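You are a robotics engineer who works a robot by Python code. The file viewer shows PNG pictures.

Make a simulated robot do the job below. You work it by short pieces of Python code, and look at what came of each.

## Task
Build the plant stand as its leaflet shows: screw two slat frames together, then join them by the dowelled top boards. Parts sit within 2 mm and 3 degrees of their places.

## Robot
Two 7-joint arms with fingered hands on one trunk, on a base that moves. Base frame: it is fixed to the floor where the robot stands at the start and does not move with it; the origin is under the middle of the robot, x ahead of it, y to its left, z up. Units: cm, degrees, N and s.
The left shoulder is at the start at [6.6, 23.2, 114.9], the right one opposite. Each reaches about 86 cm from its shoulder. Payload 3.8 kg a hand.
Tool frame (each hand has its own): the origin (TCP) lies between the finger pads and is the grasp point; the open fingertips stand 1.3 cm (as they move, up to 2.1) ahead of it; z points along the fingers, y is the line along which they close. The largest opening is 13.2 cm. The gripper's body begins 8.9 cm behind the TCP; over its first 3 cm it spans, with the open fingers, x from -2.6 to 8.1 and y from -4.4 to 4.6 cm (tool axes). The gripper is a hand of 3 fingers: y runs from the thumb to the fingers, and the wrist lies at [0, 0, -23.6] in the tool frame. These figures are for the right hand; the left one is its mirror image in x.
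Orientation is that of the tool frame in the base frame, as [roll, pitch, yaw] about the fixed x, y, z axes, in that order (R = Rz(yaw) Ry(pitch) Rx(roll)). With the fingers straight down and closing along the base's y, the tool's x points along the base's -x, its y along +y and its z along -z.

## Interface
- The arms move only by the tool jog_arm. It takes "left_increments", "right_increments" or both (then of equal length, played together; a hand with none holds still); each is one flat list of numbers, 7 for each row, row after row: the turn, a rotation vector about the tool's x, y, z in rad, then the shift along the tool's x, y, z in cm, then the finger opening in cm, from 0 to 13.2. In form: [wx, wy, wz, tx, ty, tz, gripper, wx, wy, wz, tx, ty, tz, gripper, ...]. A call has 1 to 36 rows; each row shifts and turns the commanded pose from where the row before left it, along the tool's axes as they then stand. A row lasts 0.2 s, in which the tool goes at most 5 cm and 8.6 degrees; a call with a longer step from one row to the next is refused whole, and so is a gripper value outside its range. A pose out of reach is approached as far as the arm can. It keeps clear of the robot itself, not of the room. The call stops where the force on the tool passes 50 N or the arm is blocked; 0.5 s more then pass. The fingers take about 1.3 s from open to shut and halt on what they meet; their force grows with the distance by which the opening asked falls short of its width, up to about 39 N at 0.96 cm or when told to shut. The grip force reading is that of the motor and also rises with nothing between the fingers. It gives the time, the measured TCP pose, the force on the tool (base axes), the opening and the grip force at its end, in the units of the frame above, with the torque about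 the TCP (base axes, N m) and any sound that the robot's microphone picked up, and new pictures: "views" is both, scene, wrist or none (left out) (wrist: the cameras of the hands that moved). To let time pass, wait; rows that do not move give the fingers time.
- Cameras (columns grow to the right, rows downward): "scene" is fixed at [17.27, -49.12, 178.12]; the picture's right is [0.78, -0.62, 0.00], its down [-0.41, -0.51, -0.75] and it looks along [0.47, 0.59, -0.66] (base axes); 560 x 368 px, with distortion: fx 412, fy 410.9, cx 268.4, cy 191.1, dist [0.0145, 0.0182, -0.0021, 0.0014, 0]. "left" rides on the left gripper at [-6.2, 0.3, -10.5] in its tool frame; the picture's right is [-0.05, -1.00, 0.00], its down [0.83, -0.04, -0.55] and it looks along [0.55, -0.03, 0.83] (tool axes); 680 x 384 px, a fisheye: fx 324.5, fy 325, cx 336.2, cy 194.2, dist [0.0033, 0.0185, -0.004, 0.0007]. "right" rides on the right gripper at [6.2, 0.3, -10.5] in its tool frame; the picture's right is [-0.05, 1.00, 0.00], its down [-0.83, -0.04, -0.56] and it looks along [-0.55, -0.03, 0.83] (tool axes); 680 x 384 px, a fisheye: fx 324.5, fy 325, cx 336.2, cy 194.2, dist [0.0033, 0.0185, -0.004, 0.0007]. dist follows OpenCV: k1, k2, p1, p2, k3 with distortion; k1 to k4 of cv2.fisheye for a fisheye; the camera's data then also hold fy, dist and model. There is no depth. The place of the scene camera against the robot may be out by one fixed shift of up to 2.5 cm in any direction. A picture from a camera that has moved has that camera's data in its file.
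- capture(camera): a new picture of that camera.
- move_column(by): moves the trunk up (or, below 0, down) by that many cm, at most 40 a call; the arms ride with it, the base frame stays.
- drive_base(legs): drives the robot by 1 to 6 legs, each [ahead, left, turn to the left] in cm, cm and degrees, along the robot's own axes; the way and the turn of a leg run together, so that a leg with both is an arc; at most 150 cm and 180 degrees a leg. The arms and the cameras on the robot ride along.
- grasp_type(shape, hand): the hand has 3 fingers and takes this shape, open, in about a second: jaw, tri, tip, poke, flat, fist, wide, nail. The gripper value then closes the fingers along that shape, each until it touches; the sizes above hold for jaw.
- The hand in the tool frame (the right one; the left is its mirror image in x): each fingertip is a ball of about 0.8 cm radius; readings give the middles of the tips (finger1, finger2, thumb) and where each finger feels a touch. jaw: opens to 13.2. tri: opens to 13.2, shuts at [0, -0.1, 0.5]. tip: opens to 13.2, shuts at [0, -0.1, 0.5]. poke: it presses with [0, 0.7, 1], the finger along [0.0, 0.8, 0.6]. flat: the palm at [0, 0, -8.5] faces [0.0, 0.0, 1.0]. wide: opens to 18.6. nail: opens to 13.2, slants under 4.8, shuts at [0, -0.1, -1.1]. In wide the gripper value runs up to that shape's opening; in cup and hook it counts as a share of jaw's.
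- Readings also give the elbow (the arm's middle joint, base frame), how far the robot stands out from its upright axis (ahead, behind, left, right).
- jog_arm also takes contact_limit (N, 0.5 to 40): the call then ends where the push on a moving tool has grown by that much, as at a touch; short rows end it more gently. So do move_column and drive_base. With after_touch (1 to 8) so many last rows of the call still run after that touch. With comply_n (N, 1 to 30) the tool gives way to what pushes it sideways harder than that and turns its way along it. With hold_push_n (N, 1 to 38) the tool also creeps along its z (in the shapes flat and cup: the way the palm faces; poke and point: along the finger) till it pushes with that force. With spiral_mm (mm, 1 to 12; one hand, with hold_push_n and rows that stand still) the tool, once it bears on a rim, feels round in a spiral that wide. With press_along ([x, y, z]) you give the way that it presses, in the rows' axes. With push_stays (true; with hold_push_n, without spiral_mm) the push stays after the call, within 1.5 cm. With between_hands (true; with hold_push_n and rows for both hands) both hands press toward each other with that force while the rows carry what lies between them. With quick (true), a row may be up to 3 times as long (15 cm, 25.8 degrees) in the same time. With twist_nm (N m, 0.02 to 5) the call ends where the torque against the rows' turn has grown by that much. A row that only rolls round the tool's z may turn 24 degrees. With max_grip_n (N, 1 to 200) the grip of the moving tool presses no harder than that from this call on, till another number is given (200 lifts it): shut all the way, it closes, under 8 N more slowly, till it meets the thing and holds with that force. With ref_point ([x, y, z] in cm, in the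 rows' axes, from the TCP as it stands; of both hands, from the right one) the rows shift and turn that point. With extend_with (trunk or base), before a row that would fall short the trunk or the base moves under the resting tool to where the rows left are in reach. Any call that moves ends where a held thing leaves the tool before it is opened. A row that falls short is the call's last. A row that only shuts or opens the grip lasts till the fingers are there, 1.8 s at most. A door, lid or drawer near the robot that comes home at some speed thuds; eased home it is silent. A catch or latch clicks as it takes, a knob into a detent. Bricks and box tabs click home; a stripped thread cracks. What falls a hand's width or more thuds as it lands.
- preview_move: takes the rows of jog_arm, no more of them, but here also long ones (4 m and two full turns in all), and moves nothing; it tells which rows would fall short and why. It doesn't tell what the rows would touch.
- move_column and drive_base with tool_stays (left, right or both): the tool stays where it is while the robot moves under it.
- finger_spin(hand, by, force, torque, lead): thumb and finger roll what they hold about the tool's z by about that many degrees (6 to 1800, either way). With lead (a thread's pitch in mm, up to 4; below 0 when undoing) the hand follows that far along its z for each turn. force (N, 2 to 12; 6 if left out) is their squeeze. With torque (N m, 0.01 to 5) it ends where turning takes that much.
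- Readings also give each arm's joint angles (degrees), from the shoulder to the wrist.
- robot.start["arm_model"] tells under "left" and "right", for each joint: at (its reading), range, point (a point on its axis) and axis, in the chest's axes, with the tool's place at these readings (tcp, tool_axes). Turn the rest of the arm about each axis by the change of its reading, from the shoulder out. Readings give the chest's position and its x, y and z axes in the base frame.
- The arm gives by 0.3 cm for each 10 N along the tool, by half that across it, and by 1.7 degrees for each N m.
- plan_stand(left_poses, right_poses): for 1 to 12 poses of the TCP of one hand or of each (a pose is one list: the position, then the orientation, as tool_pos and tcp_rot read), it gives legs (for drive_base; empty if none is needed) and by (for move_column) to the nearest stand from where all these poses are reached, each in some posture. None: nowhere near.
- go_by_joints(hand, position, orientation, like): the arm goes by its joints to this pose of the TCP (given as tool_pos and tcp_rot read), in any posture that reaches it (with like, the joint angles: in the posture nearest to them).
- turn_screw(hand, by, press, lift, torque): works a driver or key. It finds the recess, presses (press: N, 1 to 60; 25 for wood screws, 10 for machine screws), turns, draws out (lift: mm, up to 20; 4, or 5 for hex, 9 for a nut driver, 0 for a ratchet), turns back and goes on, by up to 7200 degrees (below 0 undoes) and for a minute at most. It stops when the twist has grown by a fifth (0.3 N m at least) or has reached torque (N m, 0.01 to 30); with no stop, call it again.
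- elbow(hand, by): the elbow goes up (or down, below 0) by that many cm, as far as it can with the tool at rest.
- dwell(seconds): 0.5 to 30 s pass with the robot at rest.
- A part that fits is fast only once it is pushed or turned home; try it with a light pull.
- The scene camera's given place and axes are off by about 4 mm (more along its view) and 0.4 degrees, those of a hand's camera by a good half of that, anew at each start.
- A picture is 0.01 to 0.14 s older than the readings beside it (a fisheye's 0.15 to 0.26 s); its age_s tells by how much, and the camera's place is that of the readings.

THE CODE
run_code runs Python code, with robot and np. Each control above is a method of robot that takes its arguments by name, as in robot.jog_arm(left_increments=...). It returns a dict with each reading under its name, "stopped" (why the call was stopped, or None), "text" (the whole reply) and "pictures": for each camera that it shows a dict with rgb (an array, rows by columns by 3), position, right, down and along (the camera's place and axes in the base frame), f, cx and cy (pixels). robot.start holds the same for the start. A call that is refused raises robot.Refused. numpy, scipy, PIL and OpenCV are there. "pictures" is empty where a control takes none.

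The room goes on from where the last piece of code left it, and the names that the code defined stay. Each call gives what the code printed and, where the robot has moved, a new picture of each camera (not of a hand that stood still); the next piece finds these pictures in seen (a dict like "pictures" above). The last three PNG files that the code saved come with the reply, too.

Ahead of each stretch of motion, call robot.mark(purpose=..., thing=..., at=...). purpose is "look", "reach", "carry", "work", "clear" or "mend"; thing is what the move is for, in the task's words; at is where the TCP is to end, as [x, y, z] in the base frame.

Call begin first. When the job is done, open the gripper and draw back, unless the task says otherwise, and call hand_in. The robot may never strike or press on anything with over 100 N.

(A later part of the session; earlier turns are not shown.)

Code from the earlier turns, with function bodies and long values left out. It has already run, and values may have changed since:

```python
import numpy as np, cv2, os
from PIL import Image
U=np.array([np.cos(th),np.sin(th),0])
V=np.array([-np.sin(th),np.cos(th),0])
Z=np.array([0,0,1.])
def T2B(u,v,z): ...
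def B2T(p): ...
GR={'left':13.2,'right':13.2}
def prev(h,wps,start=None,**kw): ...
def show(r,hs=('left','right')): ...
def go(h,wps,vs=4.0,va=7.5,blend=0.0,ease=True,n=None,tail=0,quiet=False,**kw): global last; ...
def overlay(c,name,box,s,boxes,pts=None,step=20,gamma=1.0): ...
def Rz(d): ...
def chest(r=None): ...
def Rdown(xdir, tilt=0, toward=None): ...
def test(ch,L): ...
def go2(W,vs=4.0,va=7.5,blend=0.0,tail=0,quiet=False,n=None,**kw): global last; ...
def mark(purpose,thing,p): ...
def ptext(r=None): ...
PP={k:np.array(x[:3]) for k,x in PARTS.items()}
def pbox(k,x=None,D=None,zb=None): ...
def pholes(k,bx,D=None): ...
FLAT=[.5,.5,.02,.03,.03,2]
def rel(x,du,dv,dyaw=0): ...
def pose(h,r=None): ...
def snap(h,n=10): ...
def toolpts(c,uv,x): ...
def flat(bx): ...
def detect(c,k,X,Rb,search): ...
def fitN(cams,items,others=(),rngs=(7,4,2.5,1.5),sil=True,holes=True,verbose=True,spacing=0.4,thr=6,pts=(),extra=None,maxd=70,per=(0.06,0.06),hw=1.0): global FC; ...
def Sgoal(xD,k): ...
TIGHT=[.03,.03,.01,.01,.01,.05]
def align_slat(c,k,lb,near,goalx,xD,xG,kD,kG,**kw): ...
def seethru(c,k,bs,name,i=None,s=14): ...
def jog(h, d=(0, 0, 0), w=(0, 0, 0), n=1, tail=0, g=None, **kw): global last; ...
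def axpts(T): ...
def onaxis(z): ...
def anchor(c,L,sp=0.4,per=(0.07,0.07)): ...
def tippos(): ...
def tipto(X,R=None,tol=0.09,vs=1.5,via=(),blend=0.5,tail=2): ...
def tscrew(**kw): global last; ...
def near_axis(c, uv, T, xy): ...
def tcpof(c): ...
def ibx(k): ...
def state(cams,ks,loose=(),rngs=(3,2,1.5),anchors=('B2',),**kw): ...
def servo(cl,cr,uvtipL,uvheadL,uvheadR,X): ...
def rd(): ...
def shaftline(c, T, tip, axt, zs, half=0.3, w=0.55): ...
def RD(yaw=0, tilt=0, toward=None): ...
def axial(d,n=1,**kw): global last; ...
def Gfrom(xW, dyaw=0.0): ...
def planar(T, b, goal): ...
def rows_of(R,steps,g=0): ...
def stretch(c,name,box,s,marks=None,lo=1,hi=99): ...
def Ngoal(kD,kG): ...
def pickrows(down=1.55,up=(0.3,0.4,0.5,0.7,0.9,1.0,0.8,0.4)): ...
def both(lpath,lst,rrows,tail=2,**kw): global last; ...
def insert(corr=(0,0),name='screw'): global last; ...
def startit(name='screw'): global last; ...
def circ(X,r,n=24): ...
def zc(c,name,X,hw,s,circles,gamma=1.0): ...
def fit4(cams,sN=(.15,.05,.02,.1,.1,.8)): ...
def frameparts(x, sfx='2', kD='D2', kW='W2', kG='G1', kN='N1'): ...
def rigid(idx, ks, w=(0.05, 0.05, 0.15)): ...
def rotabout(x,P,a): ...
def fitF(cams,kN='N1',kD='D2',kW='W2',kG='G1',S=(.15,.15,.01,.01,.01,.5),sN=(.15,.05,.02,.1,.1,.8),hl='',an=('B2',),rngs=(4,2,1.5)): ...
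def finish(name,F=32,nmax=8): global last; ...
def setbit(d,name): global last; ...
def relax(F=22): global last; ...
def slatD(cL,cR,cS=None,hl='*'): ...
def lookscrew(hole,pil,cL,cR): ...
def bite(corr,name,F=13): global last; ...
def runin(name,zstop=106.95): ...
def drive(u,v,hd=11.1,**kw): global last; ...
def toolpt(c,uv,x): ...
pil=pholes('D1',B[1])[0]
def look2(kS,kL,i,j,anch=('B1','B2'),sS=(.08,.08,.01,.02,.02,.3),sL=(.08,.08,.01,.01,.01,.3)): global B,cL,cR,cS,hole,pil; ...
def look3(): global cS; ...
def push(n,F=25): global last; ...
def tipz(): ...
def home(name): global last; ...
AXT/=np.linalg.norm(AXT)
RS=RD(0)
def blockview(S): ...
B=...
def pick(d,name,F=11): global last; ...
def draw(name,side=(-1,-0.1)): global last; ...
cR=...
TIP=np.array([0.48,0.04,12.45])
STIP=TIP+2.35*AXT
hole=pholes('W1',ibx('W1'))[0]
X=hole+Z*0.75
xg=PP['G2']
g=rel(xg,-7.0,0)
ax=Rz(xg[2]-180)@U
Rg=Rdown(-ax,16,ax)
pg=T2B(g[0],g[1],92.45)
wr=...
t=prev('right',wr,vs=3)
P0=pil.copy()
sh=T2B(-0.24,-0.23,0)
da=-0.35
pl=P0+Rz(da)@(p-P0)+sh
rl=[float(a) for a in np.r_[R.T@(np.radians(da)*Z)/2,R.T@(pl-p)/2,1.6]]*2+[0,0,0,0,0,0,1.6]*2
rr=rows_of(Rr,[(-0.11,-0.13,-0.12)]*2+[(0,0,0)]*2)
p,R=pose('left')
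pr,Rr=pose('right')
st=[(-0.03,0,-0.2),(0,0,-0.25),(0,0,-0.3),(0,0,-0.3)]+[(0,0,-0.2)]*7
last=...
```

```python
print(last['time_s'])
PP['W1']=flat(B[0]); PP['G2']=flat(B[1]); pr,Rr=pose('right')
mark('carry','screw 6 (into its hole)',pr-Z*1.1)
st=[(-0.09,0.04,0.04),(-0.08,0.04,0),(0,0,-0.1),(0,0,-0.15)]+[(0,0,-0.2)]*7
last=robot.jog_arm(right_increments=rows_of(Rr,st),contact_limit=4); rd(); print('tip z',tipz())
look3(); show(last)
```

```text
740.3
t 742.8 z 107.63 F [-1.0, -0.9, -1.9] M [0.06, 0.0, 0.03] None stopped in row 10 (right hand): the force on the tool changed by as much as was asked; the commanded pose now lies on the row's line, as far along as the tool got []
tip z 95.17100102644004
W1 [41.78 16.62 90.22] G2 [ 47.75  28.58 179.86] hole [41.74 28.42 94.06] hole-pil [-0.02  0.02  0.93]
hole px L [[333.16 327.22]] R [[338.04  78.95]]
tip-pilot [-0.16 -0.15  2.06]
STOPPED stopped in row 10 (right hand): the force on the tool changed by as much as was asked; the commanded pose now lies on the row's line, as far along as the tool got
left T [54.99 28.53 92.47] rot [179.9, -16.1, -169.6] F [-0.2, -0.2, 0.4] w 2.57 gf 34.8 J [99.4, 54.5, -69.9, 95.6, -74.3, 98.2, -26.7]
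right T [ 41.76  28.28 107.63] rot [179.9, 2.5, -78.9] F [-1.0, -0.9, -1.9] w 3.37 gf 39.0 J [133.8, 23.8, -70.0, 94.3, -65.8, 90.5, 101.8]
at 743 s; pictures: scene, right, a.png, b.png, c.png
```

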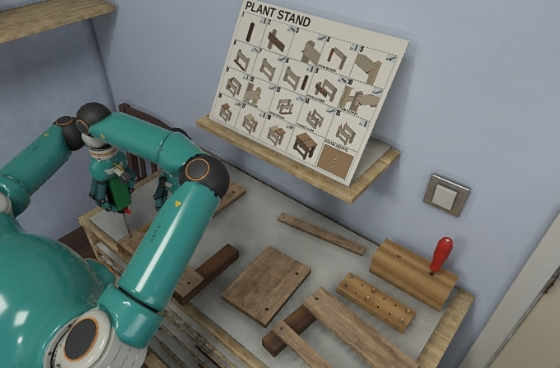

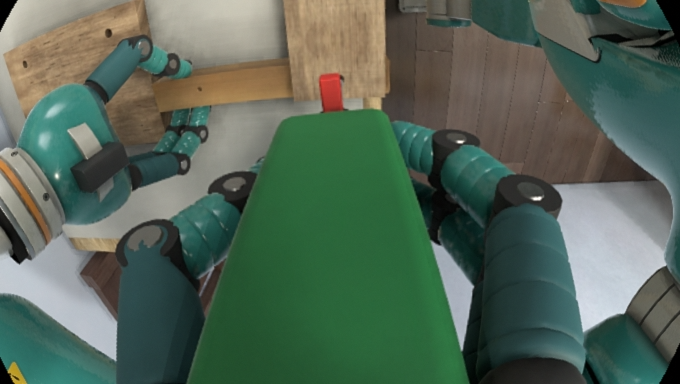

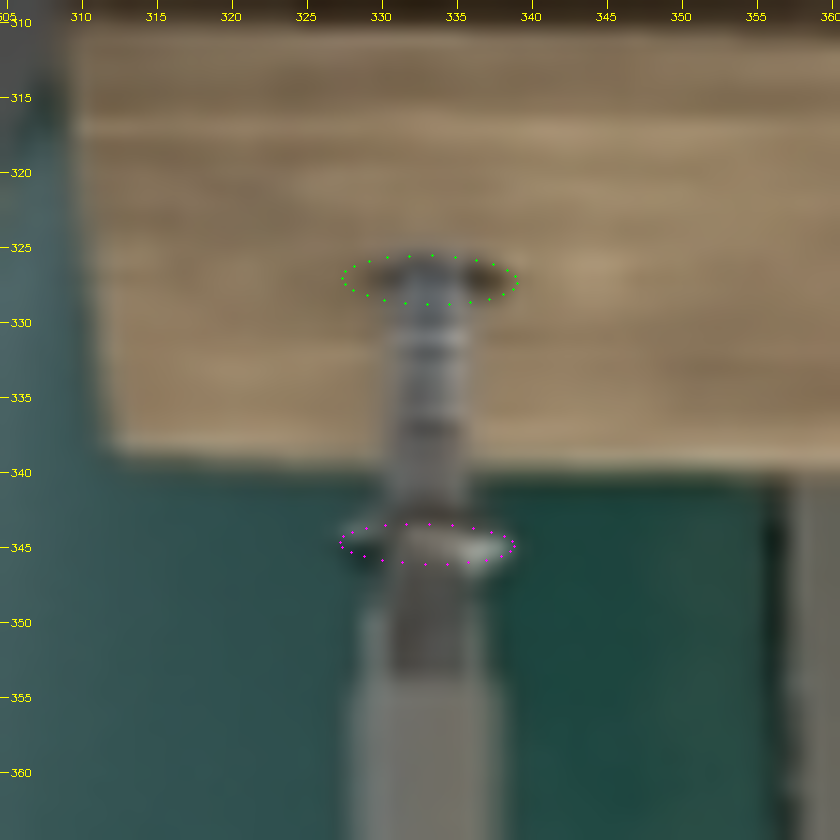

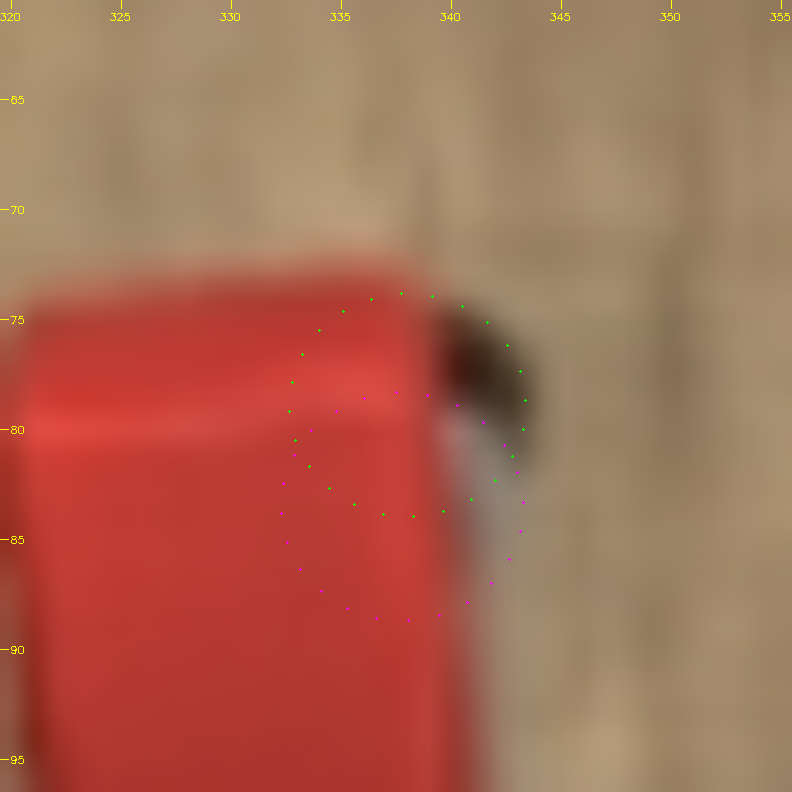

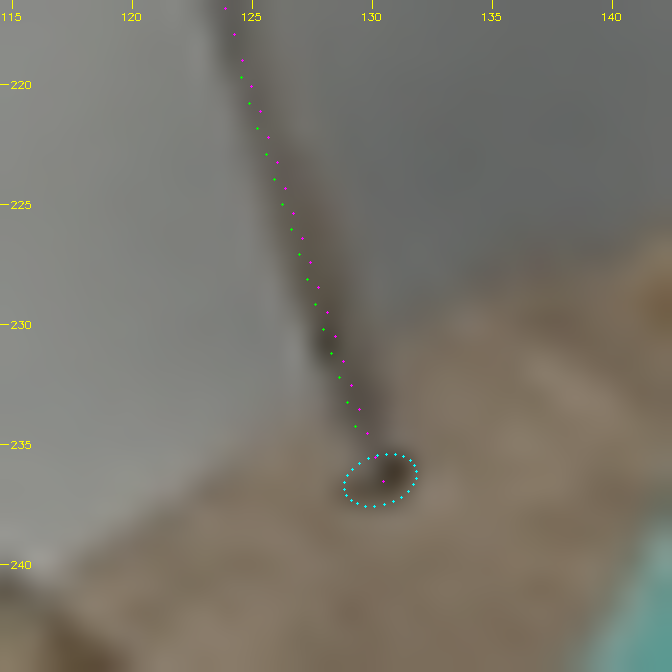

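```python
def bite(corr,name,F=12):
    global last
    p,R=pose('right'); z0=tipz(); mark('work',name+' (start its thread)',p-Z*0.4)
    last=robot.jog_arm(right_increments=rows_of(R,[(corr[0],corr[1],-0.05),(0,0,-0.1)]+[(0,0,0)]*6),hold_push_n=F,press_along=[float(a) for a in AXT]); rd()
    m=[last['right_wrist_torque'][2]]
    for i in range(2):
        if last['stopped']: return False
        push(3,F+1+i); m.append(last['right_wrist_torque'][2])
        print('sunk',round(z0-tipz(),2),'tip z',tipz().round(2))
        if min(m[-2:])>=0.07 and z0-tipz()>0.2: return True
    push(3,3); return False
ok=bite((-0.03,-0.04),'screw 6'); print(ok)
if ok: home('screw 6')
look3(); show(last)
```

```text
t 744.9 z 107.56 F [-0.8, -1.0, 6.3] M [0.01, 0.01, 0.11] None None []
t 745.7 z 107.36 F [-0.4, -0.7, 9.0] M [-0.07, 0.01, 0.12] None None []
sunk 0.27 tip z 94.9
True
t 746.8 z 107.37 F [-0.3, -2.0, 14.8] M [-0.04, -0.02, 0.2] None None []
t 747.9 z 107.03 F [0.0, -1.0, 16.0] M [-0.05, 0.02, 0.2] None None []
t 748.6 z 106.88 F [0.0, -0.6, 17.6] M [-0.09, 0.0, 0.26] None None []
t 749.2 z 106.85 F [0.2, -0.9, 20.3] M [-0.01, 0.01, 0.32] None None []
t 750.0 z 106.67 F [-0.4, -1.0, 20.1] M [0.04, 0.09, 0.36] None None []
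t 751.3 z 106.35 F [-0.1, -1.4, 25.1] M [-0.02, 0.04, 0.78] None None []
t 751.9 z 106.32 F [-1.0, -1.2, 29.3] M [-0.09, -0.02, 0.78] None None []
t 752.6 z 106.34 F [-0.1, -1.2, 29.8] M [-0.06, -0.07, 0.23] None None ['heard: click']
tip z 93.88 clicked True
t 754.7 z 107.85 F [0.1, 0.3, -2.9] M [-0.02, 0.02, 0.0] None None []
W1 [41.89 16.63 90.46] G2 [ 47.76  28.58 179.51] hole [41.8  28.43 94.06] hole-pil [ 0.03 -0.01  0.92]
hole px L [[332.69 326.65]] R [[336.93  79.9 ]]
tip-pilot [-0.11 -0.2   2.22]
left T [54.97 28.5  92.38] rot [179.8, -16.2, -169.6] F [0.5, 0.3, 0.5] w 2.57 gf 35.3 J [99.4, 54.6, -69.9, 95.7, -74.3, 98.2, -26.6]
right T [ 41.68  28.13 107.85] rot [-179.9, 2.5, -78.9] F [0.1, 0.3, -2.9] w 3.47 gf 38.9 J [133.8, 23.9, -70.0, 94.3, -65.8, 90.6, 101.8]
at 755 s; pictures: scene, a.png, b.png, c.png
```

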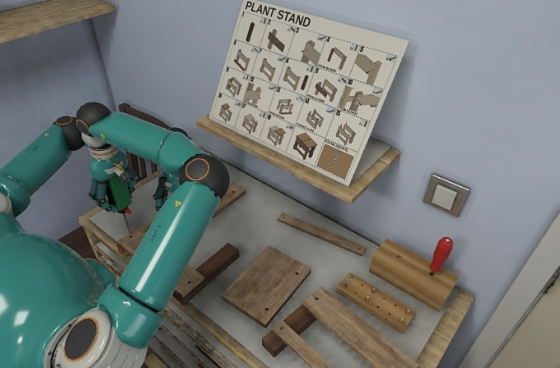

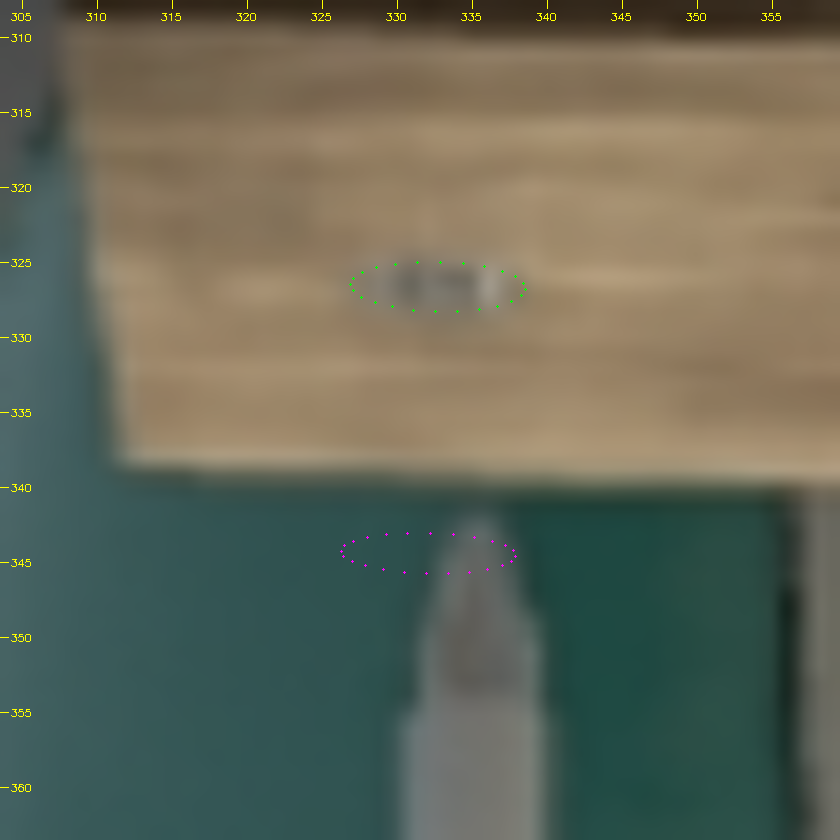

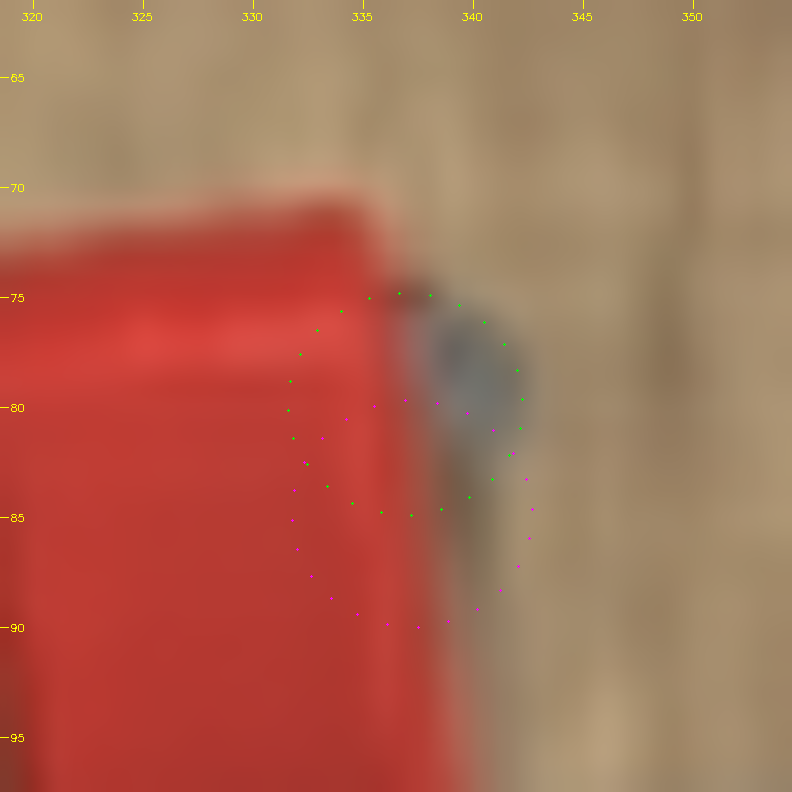

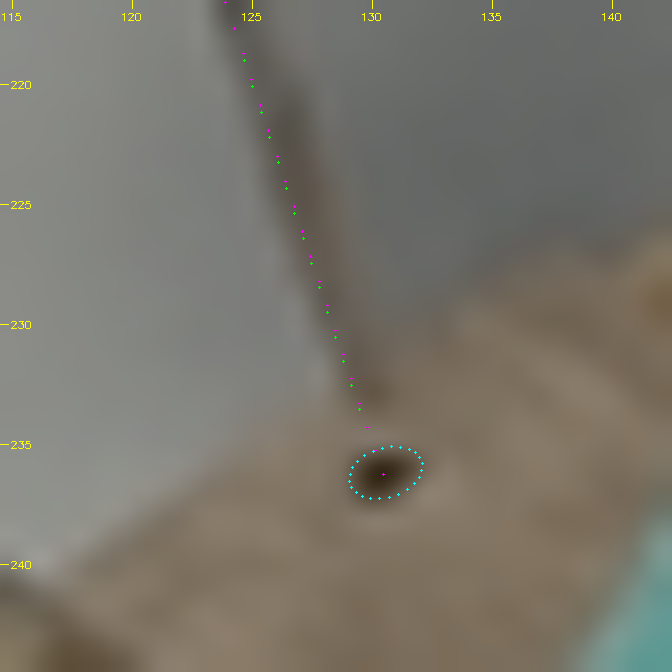

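```python
TIP=np.array([0.49,-0.05,12.53]); STIP=TIP+2.35*AXT
PP['W1']=flat(B[0]); PP['G2']=flat(B[1])
def joints(idx,ks,s=0.04):
    # idx/ks: (D,G,W[,N]); the screwed holes must lie on their pilots
    def ex(Bx):
        out=[]; hD=pholes(ks[0],Bx[idx[0]]); hG=pholes(ks[1],Bx[idx[1]])
        for n in range(2,len(idx)):
            h=pholes(ks[n],Bx[idx[n]]); i=int(np.argmin(np.linalg.norm(h-hD[n-2],axis=1)))
            out+=list((h[i]-hD[n-2])[:2]/s)+list((h[1-i]-hG[n-2])[:2]/s)
        return np.array(out)
    return ex
cR=snap('right'); cS=snap('scene'); cL=snap('left')
s6=[.15,.15,.02,.05,.05,.8]
B=fitN([cL,cS,cR],[('D1',ibx('D1'),s6),('G2',ibx('G2'),s6),('W1*',ibx('W1'),s6),('B1',ibx('B1'),TIGHT),('B2',ibx('B2'),TIGHT),('N2',ibx('N2'),FLAT)],rngs=(4,2,1.5),extra=joints((0,1,2),('D1','G2','W1')))
overlay(FC[1],'a.png',(100,180,260,320),6,B[:3]); overlay(FC[0],'b.png',(0,0,680,384),2,B[:3])
for k,b in zip(('D1','G2','W1'),B): PP[k]=flat(b)
PP['N2']=flat(B[5]); print(Ngoal('D1','G2'))
```

```text
fit n 917 med 0.11 inl 0.97 holes [[-0.6, -0.1], [2.6, -0.2], [0.3, -0.0], [0.1, -0.1], [0.1, -0.2], [-0.1, 0.1], [-0.2, 0.3], [-0.6, -0.1]] cam [-0.03  0.03 -0.01 -0.04  0.    0.03 -0.02  0.   -0.01 -0.   -0.02  0.   -0.04  0.03  0.03 -0.01  0.02 -0.01]
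  D1 ctr [47.99  5.32 91.68] rpy [   0.01   -0.   -179.83] moved [ 0.14  0.07 -0.02 -0.01  0.    0.65]
  G2 ctr [47.77 28.6  91.67] rpy [ -0.    0.  179.5] moved [ 0.01  0.02 -0.01  0.   -0.   -0.01]
  W1* ctr [41.9  16.65 93.61] rpy [ 0.01  0.01 90.52] moved [ 0.01  0.02 -0.01 -0.01  0.01  0.05]
  B1 ctr [68.37 26.45 91.08] rpy [-0.    0.   -0.43] moved [-0.   -0.03  0.01 -0.    0.    0.03]
  B2 ctr [55.77 -8.52 91.08] rpy [0.   0.   4.07] moved [ 0.01 -0.    0.    0.    0.    0.  ]
  N2 ctr [78.97 -8.62 90.65] rpy [-0.   -0.   99.47] moved [-0.05 -0.05  0.    0.   -0.   -0.09]
pilots [53.45  4.88 93.18] [53.22 28.37 93.14] spacing 23.49
[ 53.33  16.62 -89.45]
at 755 s; pictures: a.png, b.png
```

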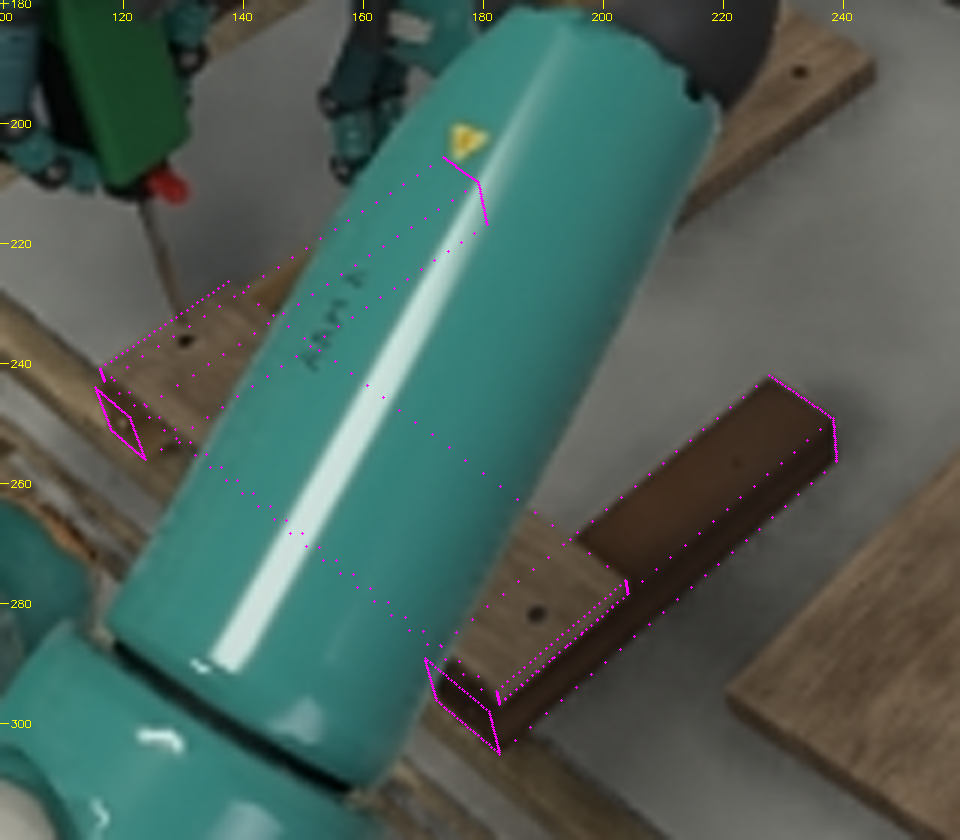

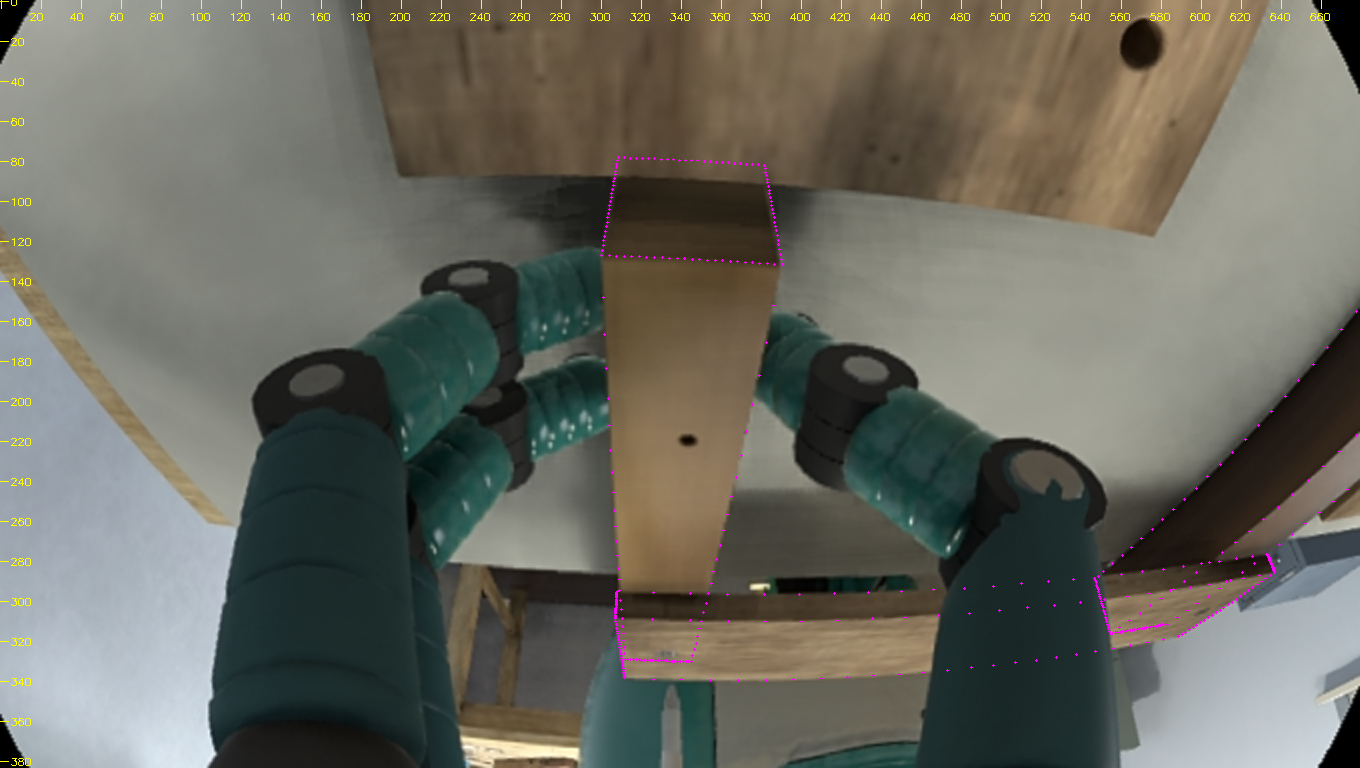

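```python
pr,Rr=pose('right'); X=T2B(43.6,6.3,94.07)
mark('work','frame 2 (pin the slat to square the light leg)',X-RS@TIP)
go('right',[(pr+Z*1.0-V*3,RS,None),(X+Z*1.8+V*2.5-RS@TIP,RS,None),(X+Z*0.35-RS@TIP,RS,None)],vs=2.6,blend=0.4,tail=0)
pr,Rr=pose('right')
last=robot.jog_arm(right_increments=rows_of(Rr,[(0,0,-0.2),(0,0,-0.15),(0,0,-0.1)]+[(0,0,0)]*3),hold_push_n=6,press_along=[float(a) for a in AXT]); rd(); print(tipz())
def sq(names=('D1','G2','W1'),anch=('B1','B2'),s6=(.15,.15,.02,.05,.05,.8),hs=('left','right')):
    global B,cR,cL,cS
    cR=snap('right'); cS=snap('scene'); cL=snap('left'); cams=[cS]+[c for h,c in (('left',cL),('right',cR)) if h in hs]
    B=fitN(cams,[(k+('*' if k[0] in 'WN' else ''),ibx(k),list(s6)) for k in names]+[(k,ibx(k),TIGHT) for k in anch],rngs=(4,2,1.5),extra=joints(tuple(range(len(names))),names),verbose=False)
    for k,b in zip(names,B): PP[k]=flat(b)
    print({k:PP[k].round(2).tolist() for k in names}); w=PP[names[2]][2]
    print('out of square',[round(float((PP[k][2]-w)%180-90),2) for k in names[:2]]); Ngoal(names[0],names[1])
sq()
p,R=pose('left'); P0=pholes('G2',ibx('G2'))[0]; da=-float((PP['G2'][2]-PP['W1'][2])%180-90)+0.15; print(da)
go('left',[(P0+Rz(da)@(p-P0),Rz(da)@R,None)],n=3,tail=2)
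PP['G2']=rotabout(PP['G2'],B2T(P0),da*0.7); sq()
```

```text
right T [ 43.28   6.33 106.93] rot [-179.9, 2.1, -78.9] F [0.1, 0.8, -3.1] w 3.47 gf 38.7 J [120.6, 61.6, -63.4, 124.4, -62.6, 94.3, 93.2]
  err [-0.2   0.07 -0.03] 0.18 t 757.4
t 758.7 z 106.67 F [-0.4, 0.1, 3.2] M [0.0, 0.0, 0.0] None None []
94.13071050982028
{'D1': [47.99, 5.37, -179.81], 'G2': [47.78, 28.63, 179.5], 'W1': [41.91, 16.7, 90.4]}
out of square [-0.21, -0.9]
pilots [53.45  4.93 93.18] [53.23 28.39 93.14] spacing 23.46
1.0522448169932317
left T [54.83 28.64 92.43] rot [179.8, -16.1, -168.8] F [-1.0, -3.2, 0.7] w 2.57 gf 35.3 J [99.3, 54.9, -69.8, 95.9, -74.2, 98.0, -26.0]
  err [-0.06 -0.1   0.06] 0.24 t 766.1
{'D1': [48.01, 5.42, -179.57], 'G2': [47.69, 28.73, -179.9], 'W1': [41.88, 16.73, 90.64]}
out of square [-0.21, -0.54]
pilots [53.46  5.01 93.18] [53.15 28.55 93.14] spacing 23.54
at 771 s; pictures: scene, right
```

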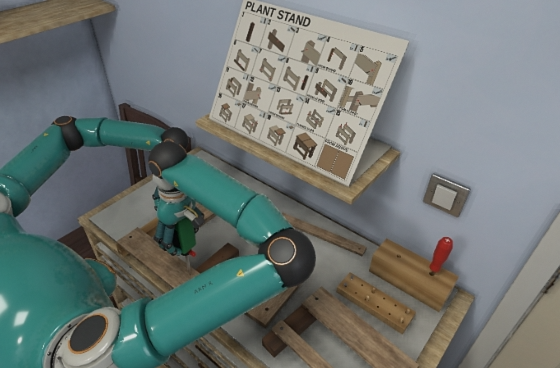

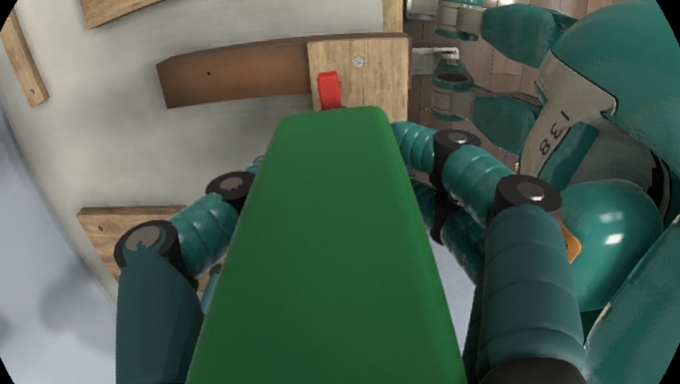

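```python
p,R=pose('left'); P0=pholes('G2',ibx('G2'))[0]; da=0.9
pl=P0+Rz(da)@(p-P0); pr,Rr=pose('right')
rl=[float(a) for a in np.r_[R.T@(np.radians(da)*Z)/3,R.T@(pl-p)/3,1.6]]*3+[0,0,0,0,0,0,1.6]*2
last=robot.jog_arm(left_increments=rl); show(last,('left',))
mark('clear','driver off the slat',pr+Z*2)
last=robot.jog_arm(right_increments=rows_of(Rr,[(0,0,0.5),(0,0,0.8),(0,0,0.6),(0,0,0),(0,0,0)])); show(last)
PP['G2']=rotabout(PP['G2'],B2T(P0),da*0.7); sq()
```

```text
left T [54.89 28.85 92.4 ] rot [179.9, -16.2, -167.8] F [-0.7, -3.4, 0.8] w 2.53 gf 34.8 J [99.1, 55.4, -69.7, 96.1, -74.1, 97.7, -25.5]
left T [54.95 28.97 92.42] rot [179.8, -16.0, -167.8] F [-0.4, -0.2, 0.2] w 2.53 gf 35.6 J [99.1, 55.5, -69.7, 96.0, -74.1, 97.8, -25.5]
right T [ 43.46   6.26 108.45] rot [-179.8, 2.1, -78.9] F [-0.3, 0.0, -2.7] w 3.45 gf 38.5 J [121.9, 61.6, -62.3, 122.9, -60.8, 95.9, 92.7]
{'D1': [48.22, 5.65, -179.24], 'G2': [47.78, 28.93, -179.53], 'W1': [42.03, 16.91, 90.98]}
out of square [-0.23, -0.51]
pilots [53.68  5.27 93.18] [53.24 28.78 93.14] spacing 23.52
at 775 s; pictures: scene, right, left
```

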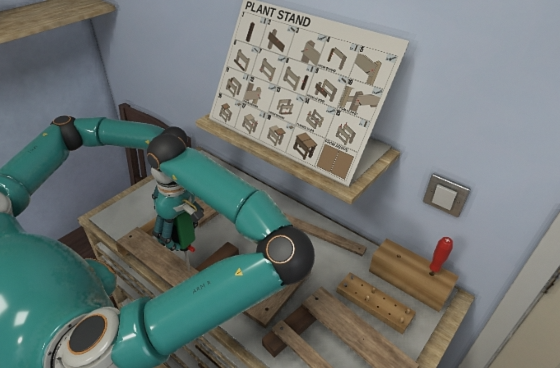

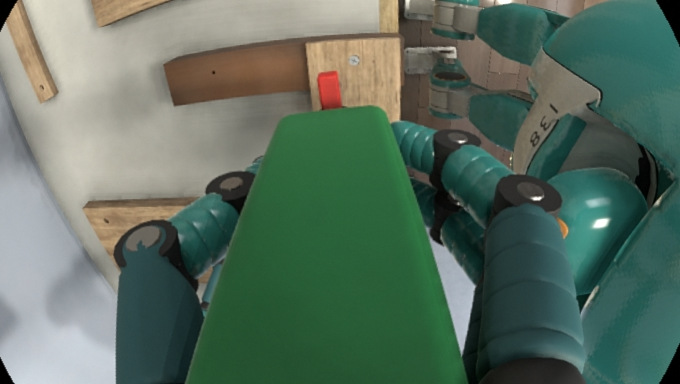

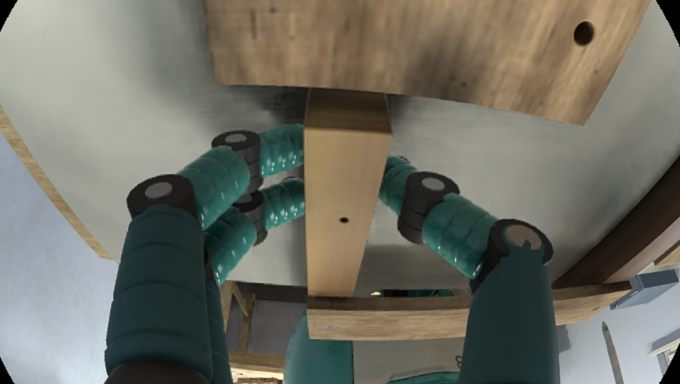

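```python
p,R=pose('left'); mark('clear','light leg of frame 2',p+Z*4)
last=robot.jog_arm(left_increments=[0,0,0,0,0,0,2.5, 0,0,0,0,0,0,3.2, 0,0,0,0,0,0,4.2,0,0,0,0,0,0,4.4]); GR['left']=4.4
hN=pholes('N2',ibx('N2')); H0=hN[0]; print(B2T(hN))
H1=T2B(51.6,19.3,H0[2]); dd=(H1-H0)/np.linalg.norm(H1-H0); RN=Rdown(dd,35,dd); FT=np.array([1.2,0.8,0.5])
pN=H0+Z*0.8-RN@FT; print(B2T(pN),'wrist',B2T(pN-23.6*RN[:,2]))
wl=[(p+Z*3.2,R,4.4),(T2B(57,21,96.3),Rdown(Rz(-15)@(-U),10,dd),2.0),(pN+dd*9+Z*2.4,RN,0.0),(pN+Z*1.0,RN,0.0)]
pr,Rr=pose('right'); wr=[(pr+Z*1.5-V*5,RS,None),(T2B(52,-24,98)-RS@TIP,RS,None)]
print(prev('left',wl,vs=3)); print(prev('right',wr,vs=3))
test(chest(),[('drag0','left',B2T(pN),RN),('drag1','left',B2T(pN+H1-H0),RN),('pick','left',(60.5,10.5,90.6),Rdown(Rz(140)@(-U))),('place','left',(53.4,17,94),Rdown(-V))])
print([l for l in last['text'].split('\n') if 'allow' in l], last['left_elbow'])
```

```text
[[ 77.03   3.01  91.09]
 [ 80.91 -20.26  91.09]]
[77.19  1.96 92.99] wrist [ 65.79   9.26 112.32]
every row is in reach
left fingertips at the last pose, as now bent (base frame): [[77.5, 19.2, 94.3], [75.7, 19.9, 92.8], [74.3, 13.9, 93.7]]
every row is in reach
right fingertips at the last pose, as now bent (base frame): [[53.6, -15.2, 110.0], [52.9, -12.9, 110.2], [58.2, -13.1, 110.3]]
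drag0      l [114.  20. -87.  57. -99.  51. -54.] 0.0 0.0 elbow [ 49.  33. 116.]
drag1      l [ 107.   59.  -84.  139. -126.   70.   -9.] 0.0 0.0 elbow [ 45.  55. 118.]
pick       l [122.  28. -96.  77. -71.  74. 120.] 0.0 0.0 elbow [ 48.  37. 122.]
place      l [122.  45. -91. 104. -75.  76.  83.] 0.0 0.0 elbow [ 47.  45. 124.]
["left joints allow a turn about the tool's z of: [150.0, -200.0]"] [33.92, 61.76, 114.92]
at 777 s; pictures: scene, left
```

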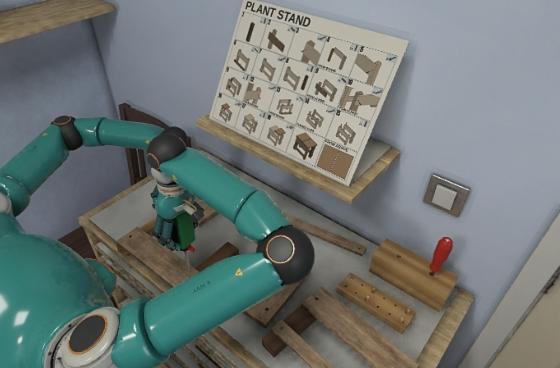

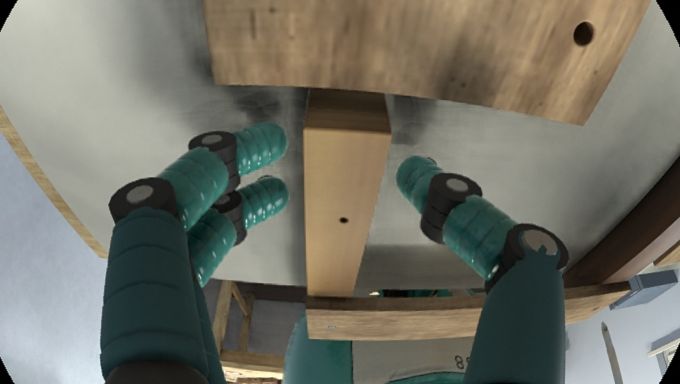

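```python
FT=np.array([1.2,1.1,0.5]); pN=H0+Z*0.8-RN@FT
wl=[(p+Z*3.2,R,4.4),(T2B(57,21,96.3),Rdown(Rz(-15)@(-U),10,dd),2.0),(pN+dd*9+Z*2.4,RN,0.6),(pN+dd*2+Z*1.2,RN,0.6),(pN+Z*0.7,RN,0.6)]
mark('reach','narrow slat of frame 2',pN)
go2({'left':wl,'right':wr},vs=3.0,va=7,blend=0.45,tail=2)
cR=snap('right'); cS=snap('scene'); cL=snap('left')
B=fitN([cL,cS],[('N2',ibx('N2'),FLAT),('B1',ibx('B1'),TIGHT),('B2',ibx('B2'),TIGHT),('D1',ibx('D1'),[.1,.1,.01,.01,.01,.3])],rngs=(5,3,2,1.5))
overlay(FC[0],'a.png',(0,0,680,384),2,B); T=pose('left'); tips=T[0]+np.array(last['left_fingertips'])@T[1].T; print(B2T(tips),B2T(pholes('N2',B[0])[0]))
```

```text
left T [76.89  1.7  93.75] rot [-179.9, 35.1, 158.5] F [-0.5, 0.4, -0.3] w 0.62 gf 0.0 J [107.3, 19.2, -71.6, 58.1, -111.6, 60.2, -56.6]
  err [-0.06  0.04  0.07] 0.09 t 780.6
right T [ 51.96 -24.02 110.57] rot [-179.9, 2.3, -79.0] F [-0.7, 1.3, -3.1] w 3.47 gf 39.0 J [105.1, 98.6, -59.3, 101.4, -67.6, 107.3, 33.2]
  err [ 0.01  0.07 -0.02] 0.03 t 780.6
fit n 495 med 0.12 inl 0.96 holes [[0.3, -0.2], [0.3, 0.0], [0.2, -0.0], [0.1, -0.2], [0.7, 2.1]] cam [ 0.05 -0.07  0.08 -0.01 -0.    0.03 -0.02 -0.   -0.01  0.   -0.01  0.  ]
  N2 ctr [79.07 -8.59 90.66] rpy [-0.   -0.   99.51] moved [ 0.1   0.04  0.01  0.   -0.    0.04]
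  B1 ctr [68.36 26.48 91.08] rpy [ 0.    0.   -0.46] moved [-0.02  0.   -0.    0.    0.   -0.  ]
  B2 ctr [55.78 -8.51 91.08] rpy [-0.    0.    4.08] moved [ 0.03  0.01  0.   -0.    0.    0.01]
  D1 ctr [48.26  5.59 91.69] rpy [   0.     -0.   -179.22] moved [ 0.04 -0.06 -0.   -0.    0.    0.02]
[[78.64  1.99 94.11]
 [76.99  3.08 92.66]
 [76.5   0.56 93.4 ]] [77.12  3.05 91.1 ]
at 781 s; pictures: scene, right, left, a.png
```

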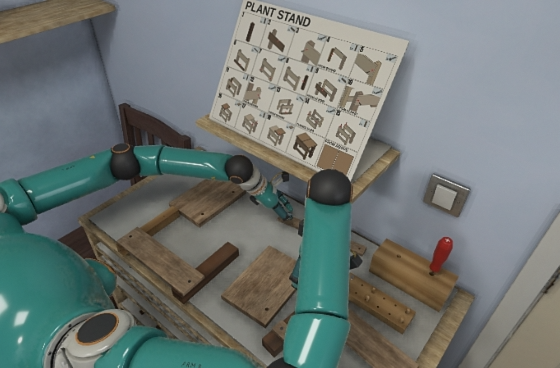

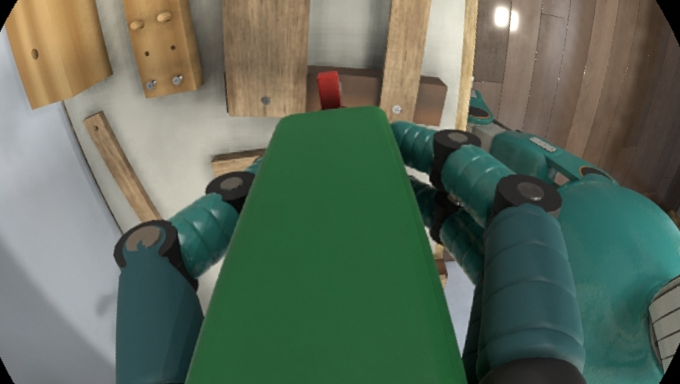

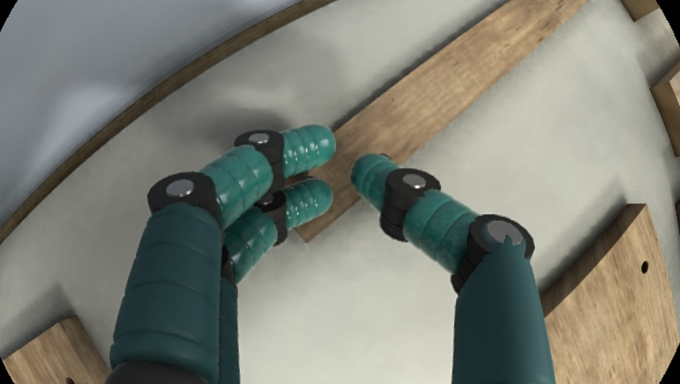

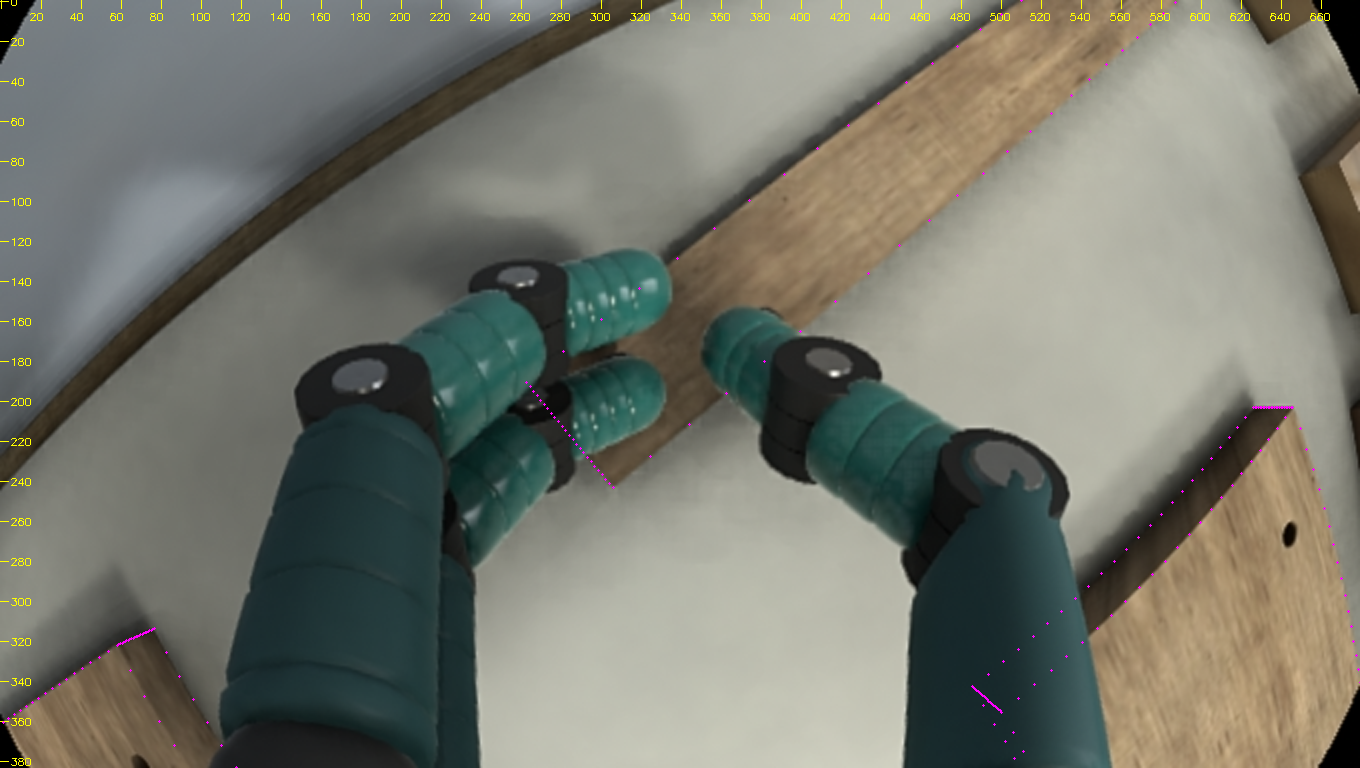

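```python
PP['N2']=flat(B[0]); p,R=pose('left'); dn=[float(a) for a in R.T@(-Z)]
mark('carry','narrow slat of frame 2 (slide it out)',pN+H1-H0)
last=robot.jog_arm(left_increments=rows_of(R,[(0.1,0,-0.3),(0.03,0,-0.25),(0,0,-0.15),(0,0,-0.1),(0,0,0),(0,0,0)],0.6),hold_push_n=4,press_along=dn); show(last,('left',)); ptext()
d=B2T(dd); steps=[0.3,0.7,1.1,1.5,1.8,2,2,2,1.8,1.3,0.7,0,0]; p0,_=pose('left')
last=robot.jog_arm(left_increments=rows_of(R,[(d[0]*s,d[1]*s,0) for s in steps],0.6),hold_push_n=4,press_along=dn); show(last,('left',)); ptext()
cS=snap('scene'); cL=snap('left'); T=pose('left'); tips=T[0]+np.array(last['left_fingertips'])@T[1].T; print(B2T(tips))
Image.fromarray(cL['rgb'].astype(np.uint8)).resize((1360,768)).save('a.png')
```

```text
left T [77.09  1.84 92.78] rot [179.8, 35.2, 158.3] F [0.2, 0.6, 6.7] w 0.65 gf 0.0 J [106.4, 18.8, -72.1, 57.6, -112.4, 59.1, -56.5]
left_touch: [-, [1.5, 1.26, 1.23], -]
right_touch: [[1.09, 2.02, 0.6], [-1.24, 2.05, 0.53], [0.04, -2.29, 0.39]]
stops so far: 1, the hardest at 83 N
left T [64.23 10.04 92.7 ] rot [179.9, 35.2, 158.2] F [0.2, -0.3, 5.1] w 0.65 gf 0.0 J [100.5, 41.5, -73.1, 106.1, -122.3, 68.9, -30.6]
left_touch: [-, [1.46, 1.48, 1.21], -]
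right_touch: [[1.03, 1.98, 0.62], [-1.27, 2.06, 0.45], [0.03, -2.21, 0.35]]
stops so far: 1, the hardest at 83 N
[[65.97 10.24 93.04]
 [64.33 11.34 91.59]
 [63.83  8.82 92.33]]
at 785 s; pictures: scene, left, a.png
```

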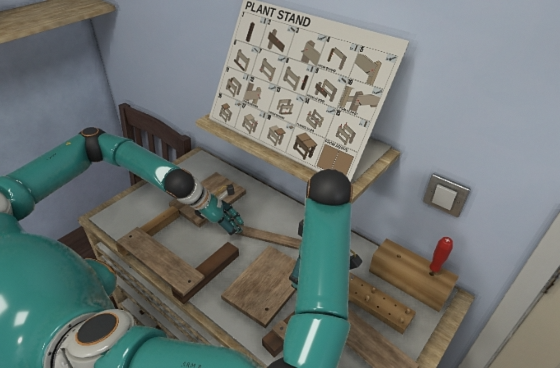

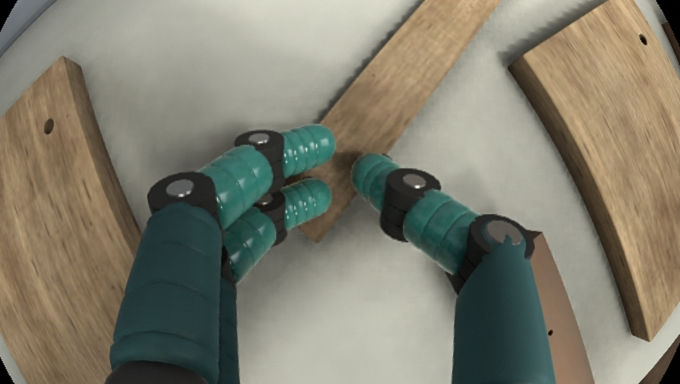

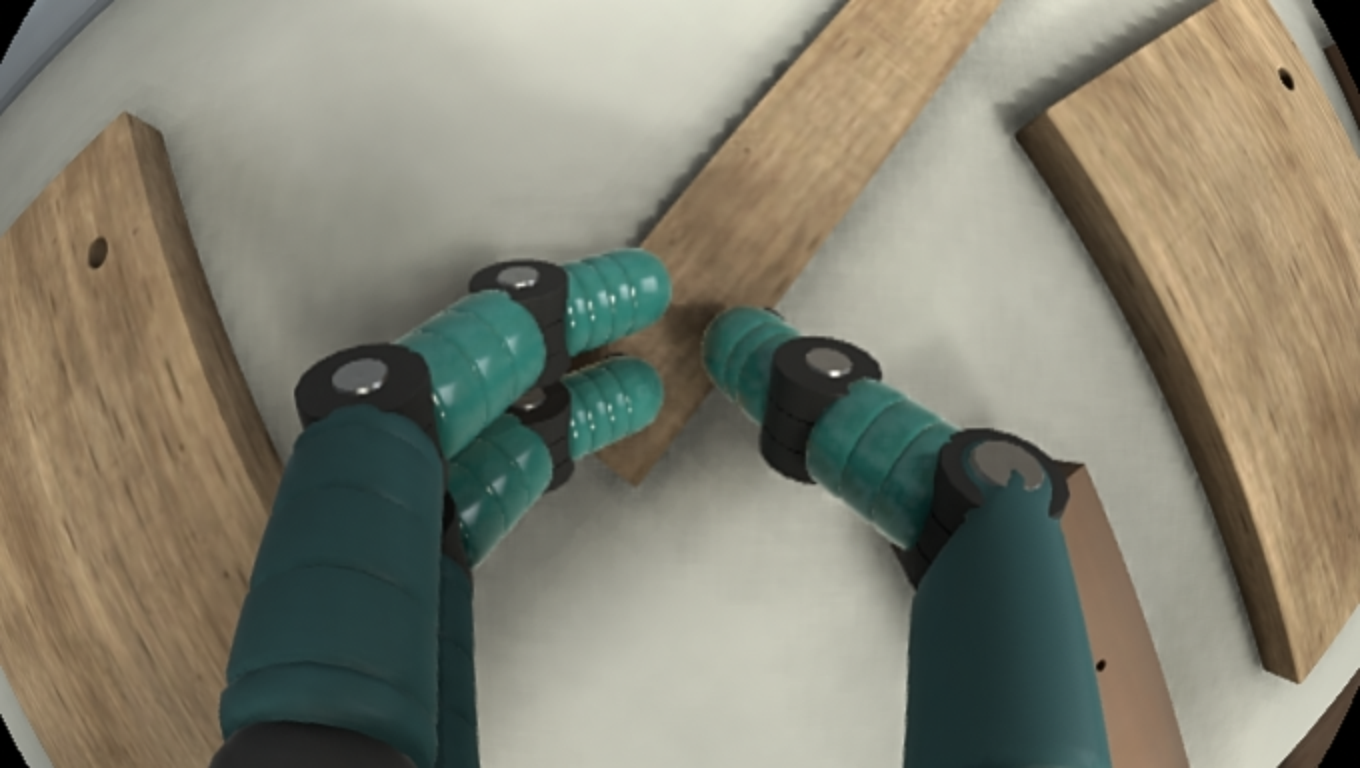

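```python
hp=B2T(tips[1]); x0=rel(np.array([hp[0],hp[1],112.]),-11.8,0)
B=fitN([cL,cS],[('N2',pbox('N2',x0),[.5,.5,.02,.03,.03,4]),('B1',ibx('B1'),TIGHT),('B2',ibx('B2'),TIGHT),('D1',ibx('D1'),[.1,.1,.01,.01,.01,.3])],rngs=(16,10,5,3,2,1.5))
overlay(FC[0],'a.png',(0,0,680,384),2,B)
```

```text
fit n 616 med 0.09 inl 0.99 holes [[-0.3, -1.4], [0.1, -0.0], [0.0, -0.2], [0.7, 2.2]] cam [ 0.03 -0.11 -0.03  0.03  0.   -0.01 -0.02 -0.   -0.01 -0.   -0.01  0.  ]
  N2 ctr [69.    0.28 90.65] rpy [ -0.    -0.   112.09] moved [ 0.25 -0.12 -0.    0.    0.    0.09]
  B1 ctr [68.35 26.47 91.08] rpy [ 0.    0.   -0.46] moved [-0.02 -0.   -0.    0.    0.   -0.01]
  B2 ctr [55.78 -8.5  91.08] rpy [-0.   -0.    4.06] moved [ 0.02  0.02  0.   -0.   -0.   -0.  ]
  D1 ctr [48.23  5.58 91.69] rpy [   0.      0.   -179.25] moved [ 0.01 -0.07  0.   -0.   -0.   -0.01]
at 785 s; pictures: a.png
```

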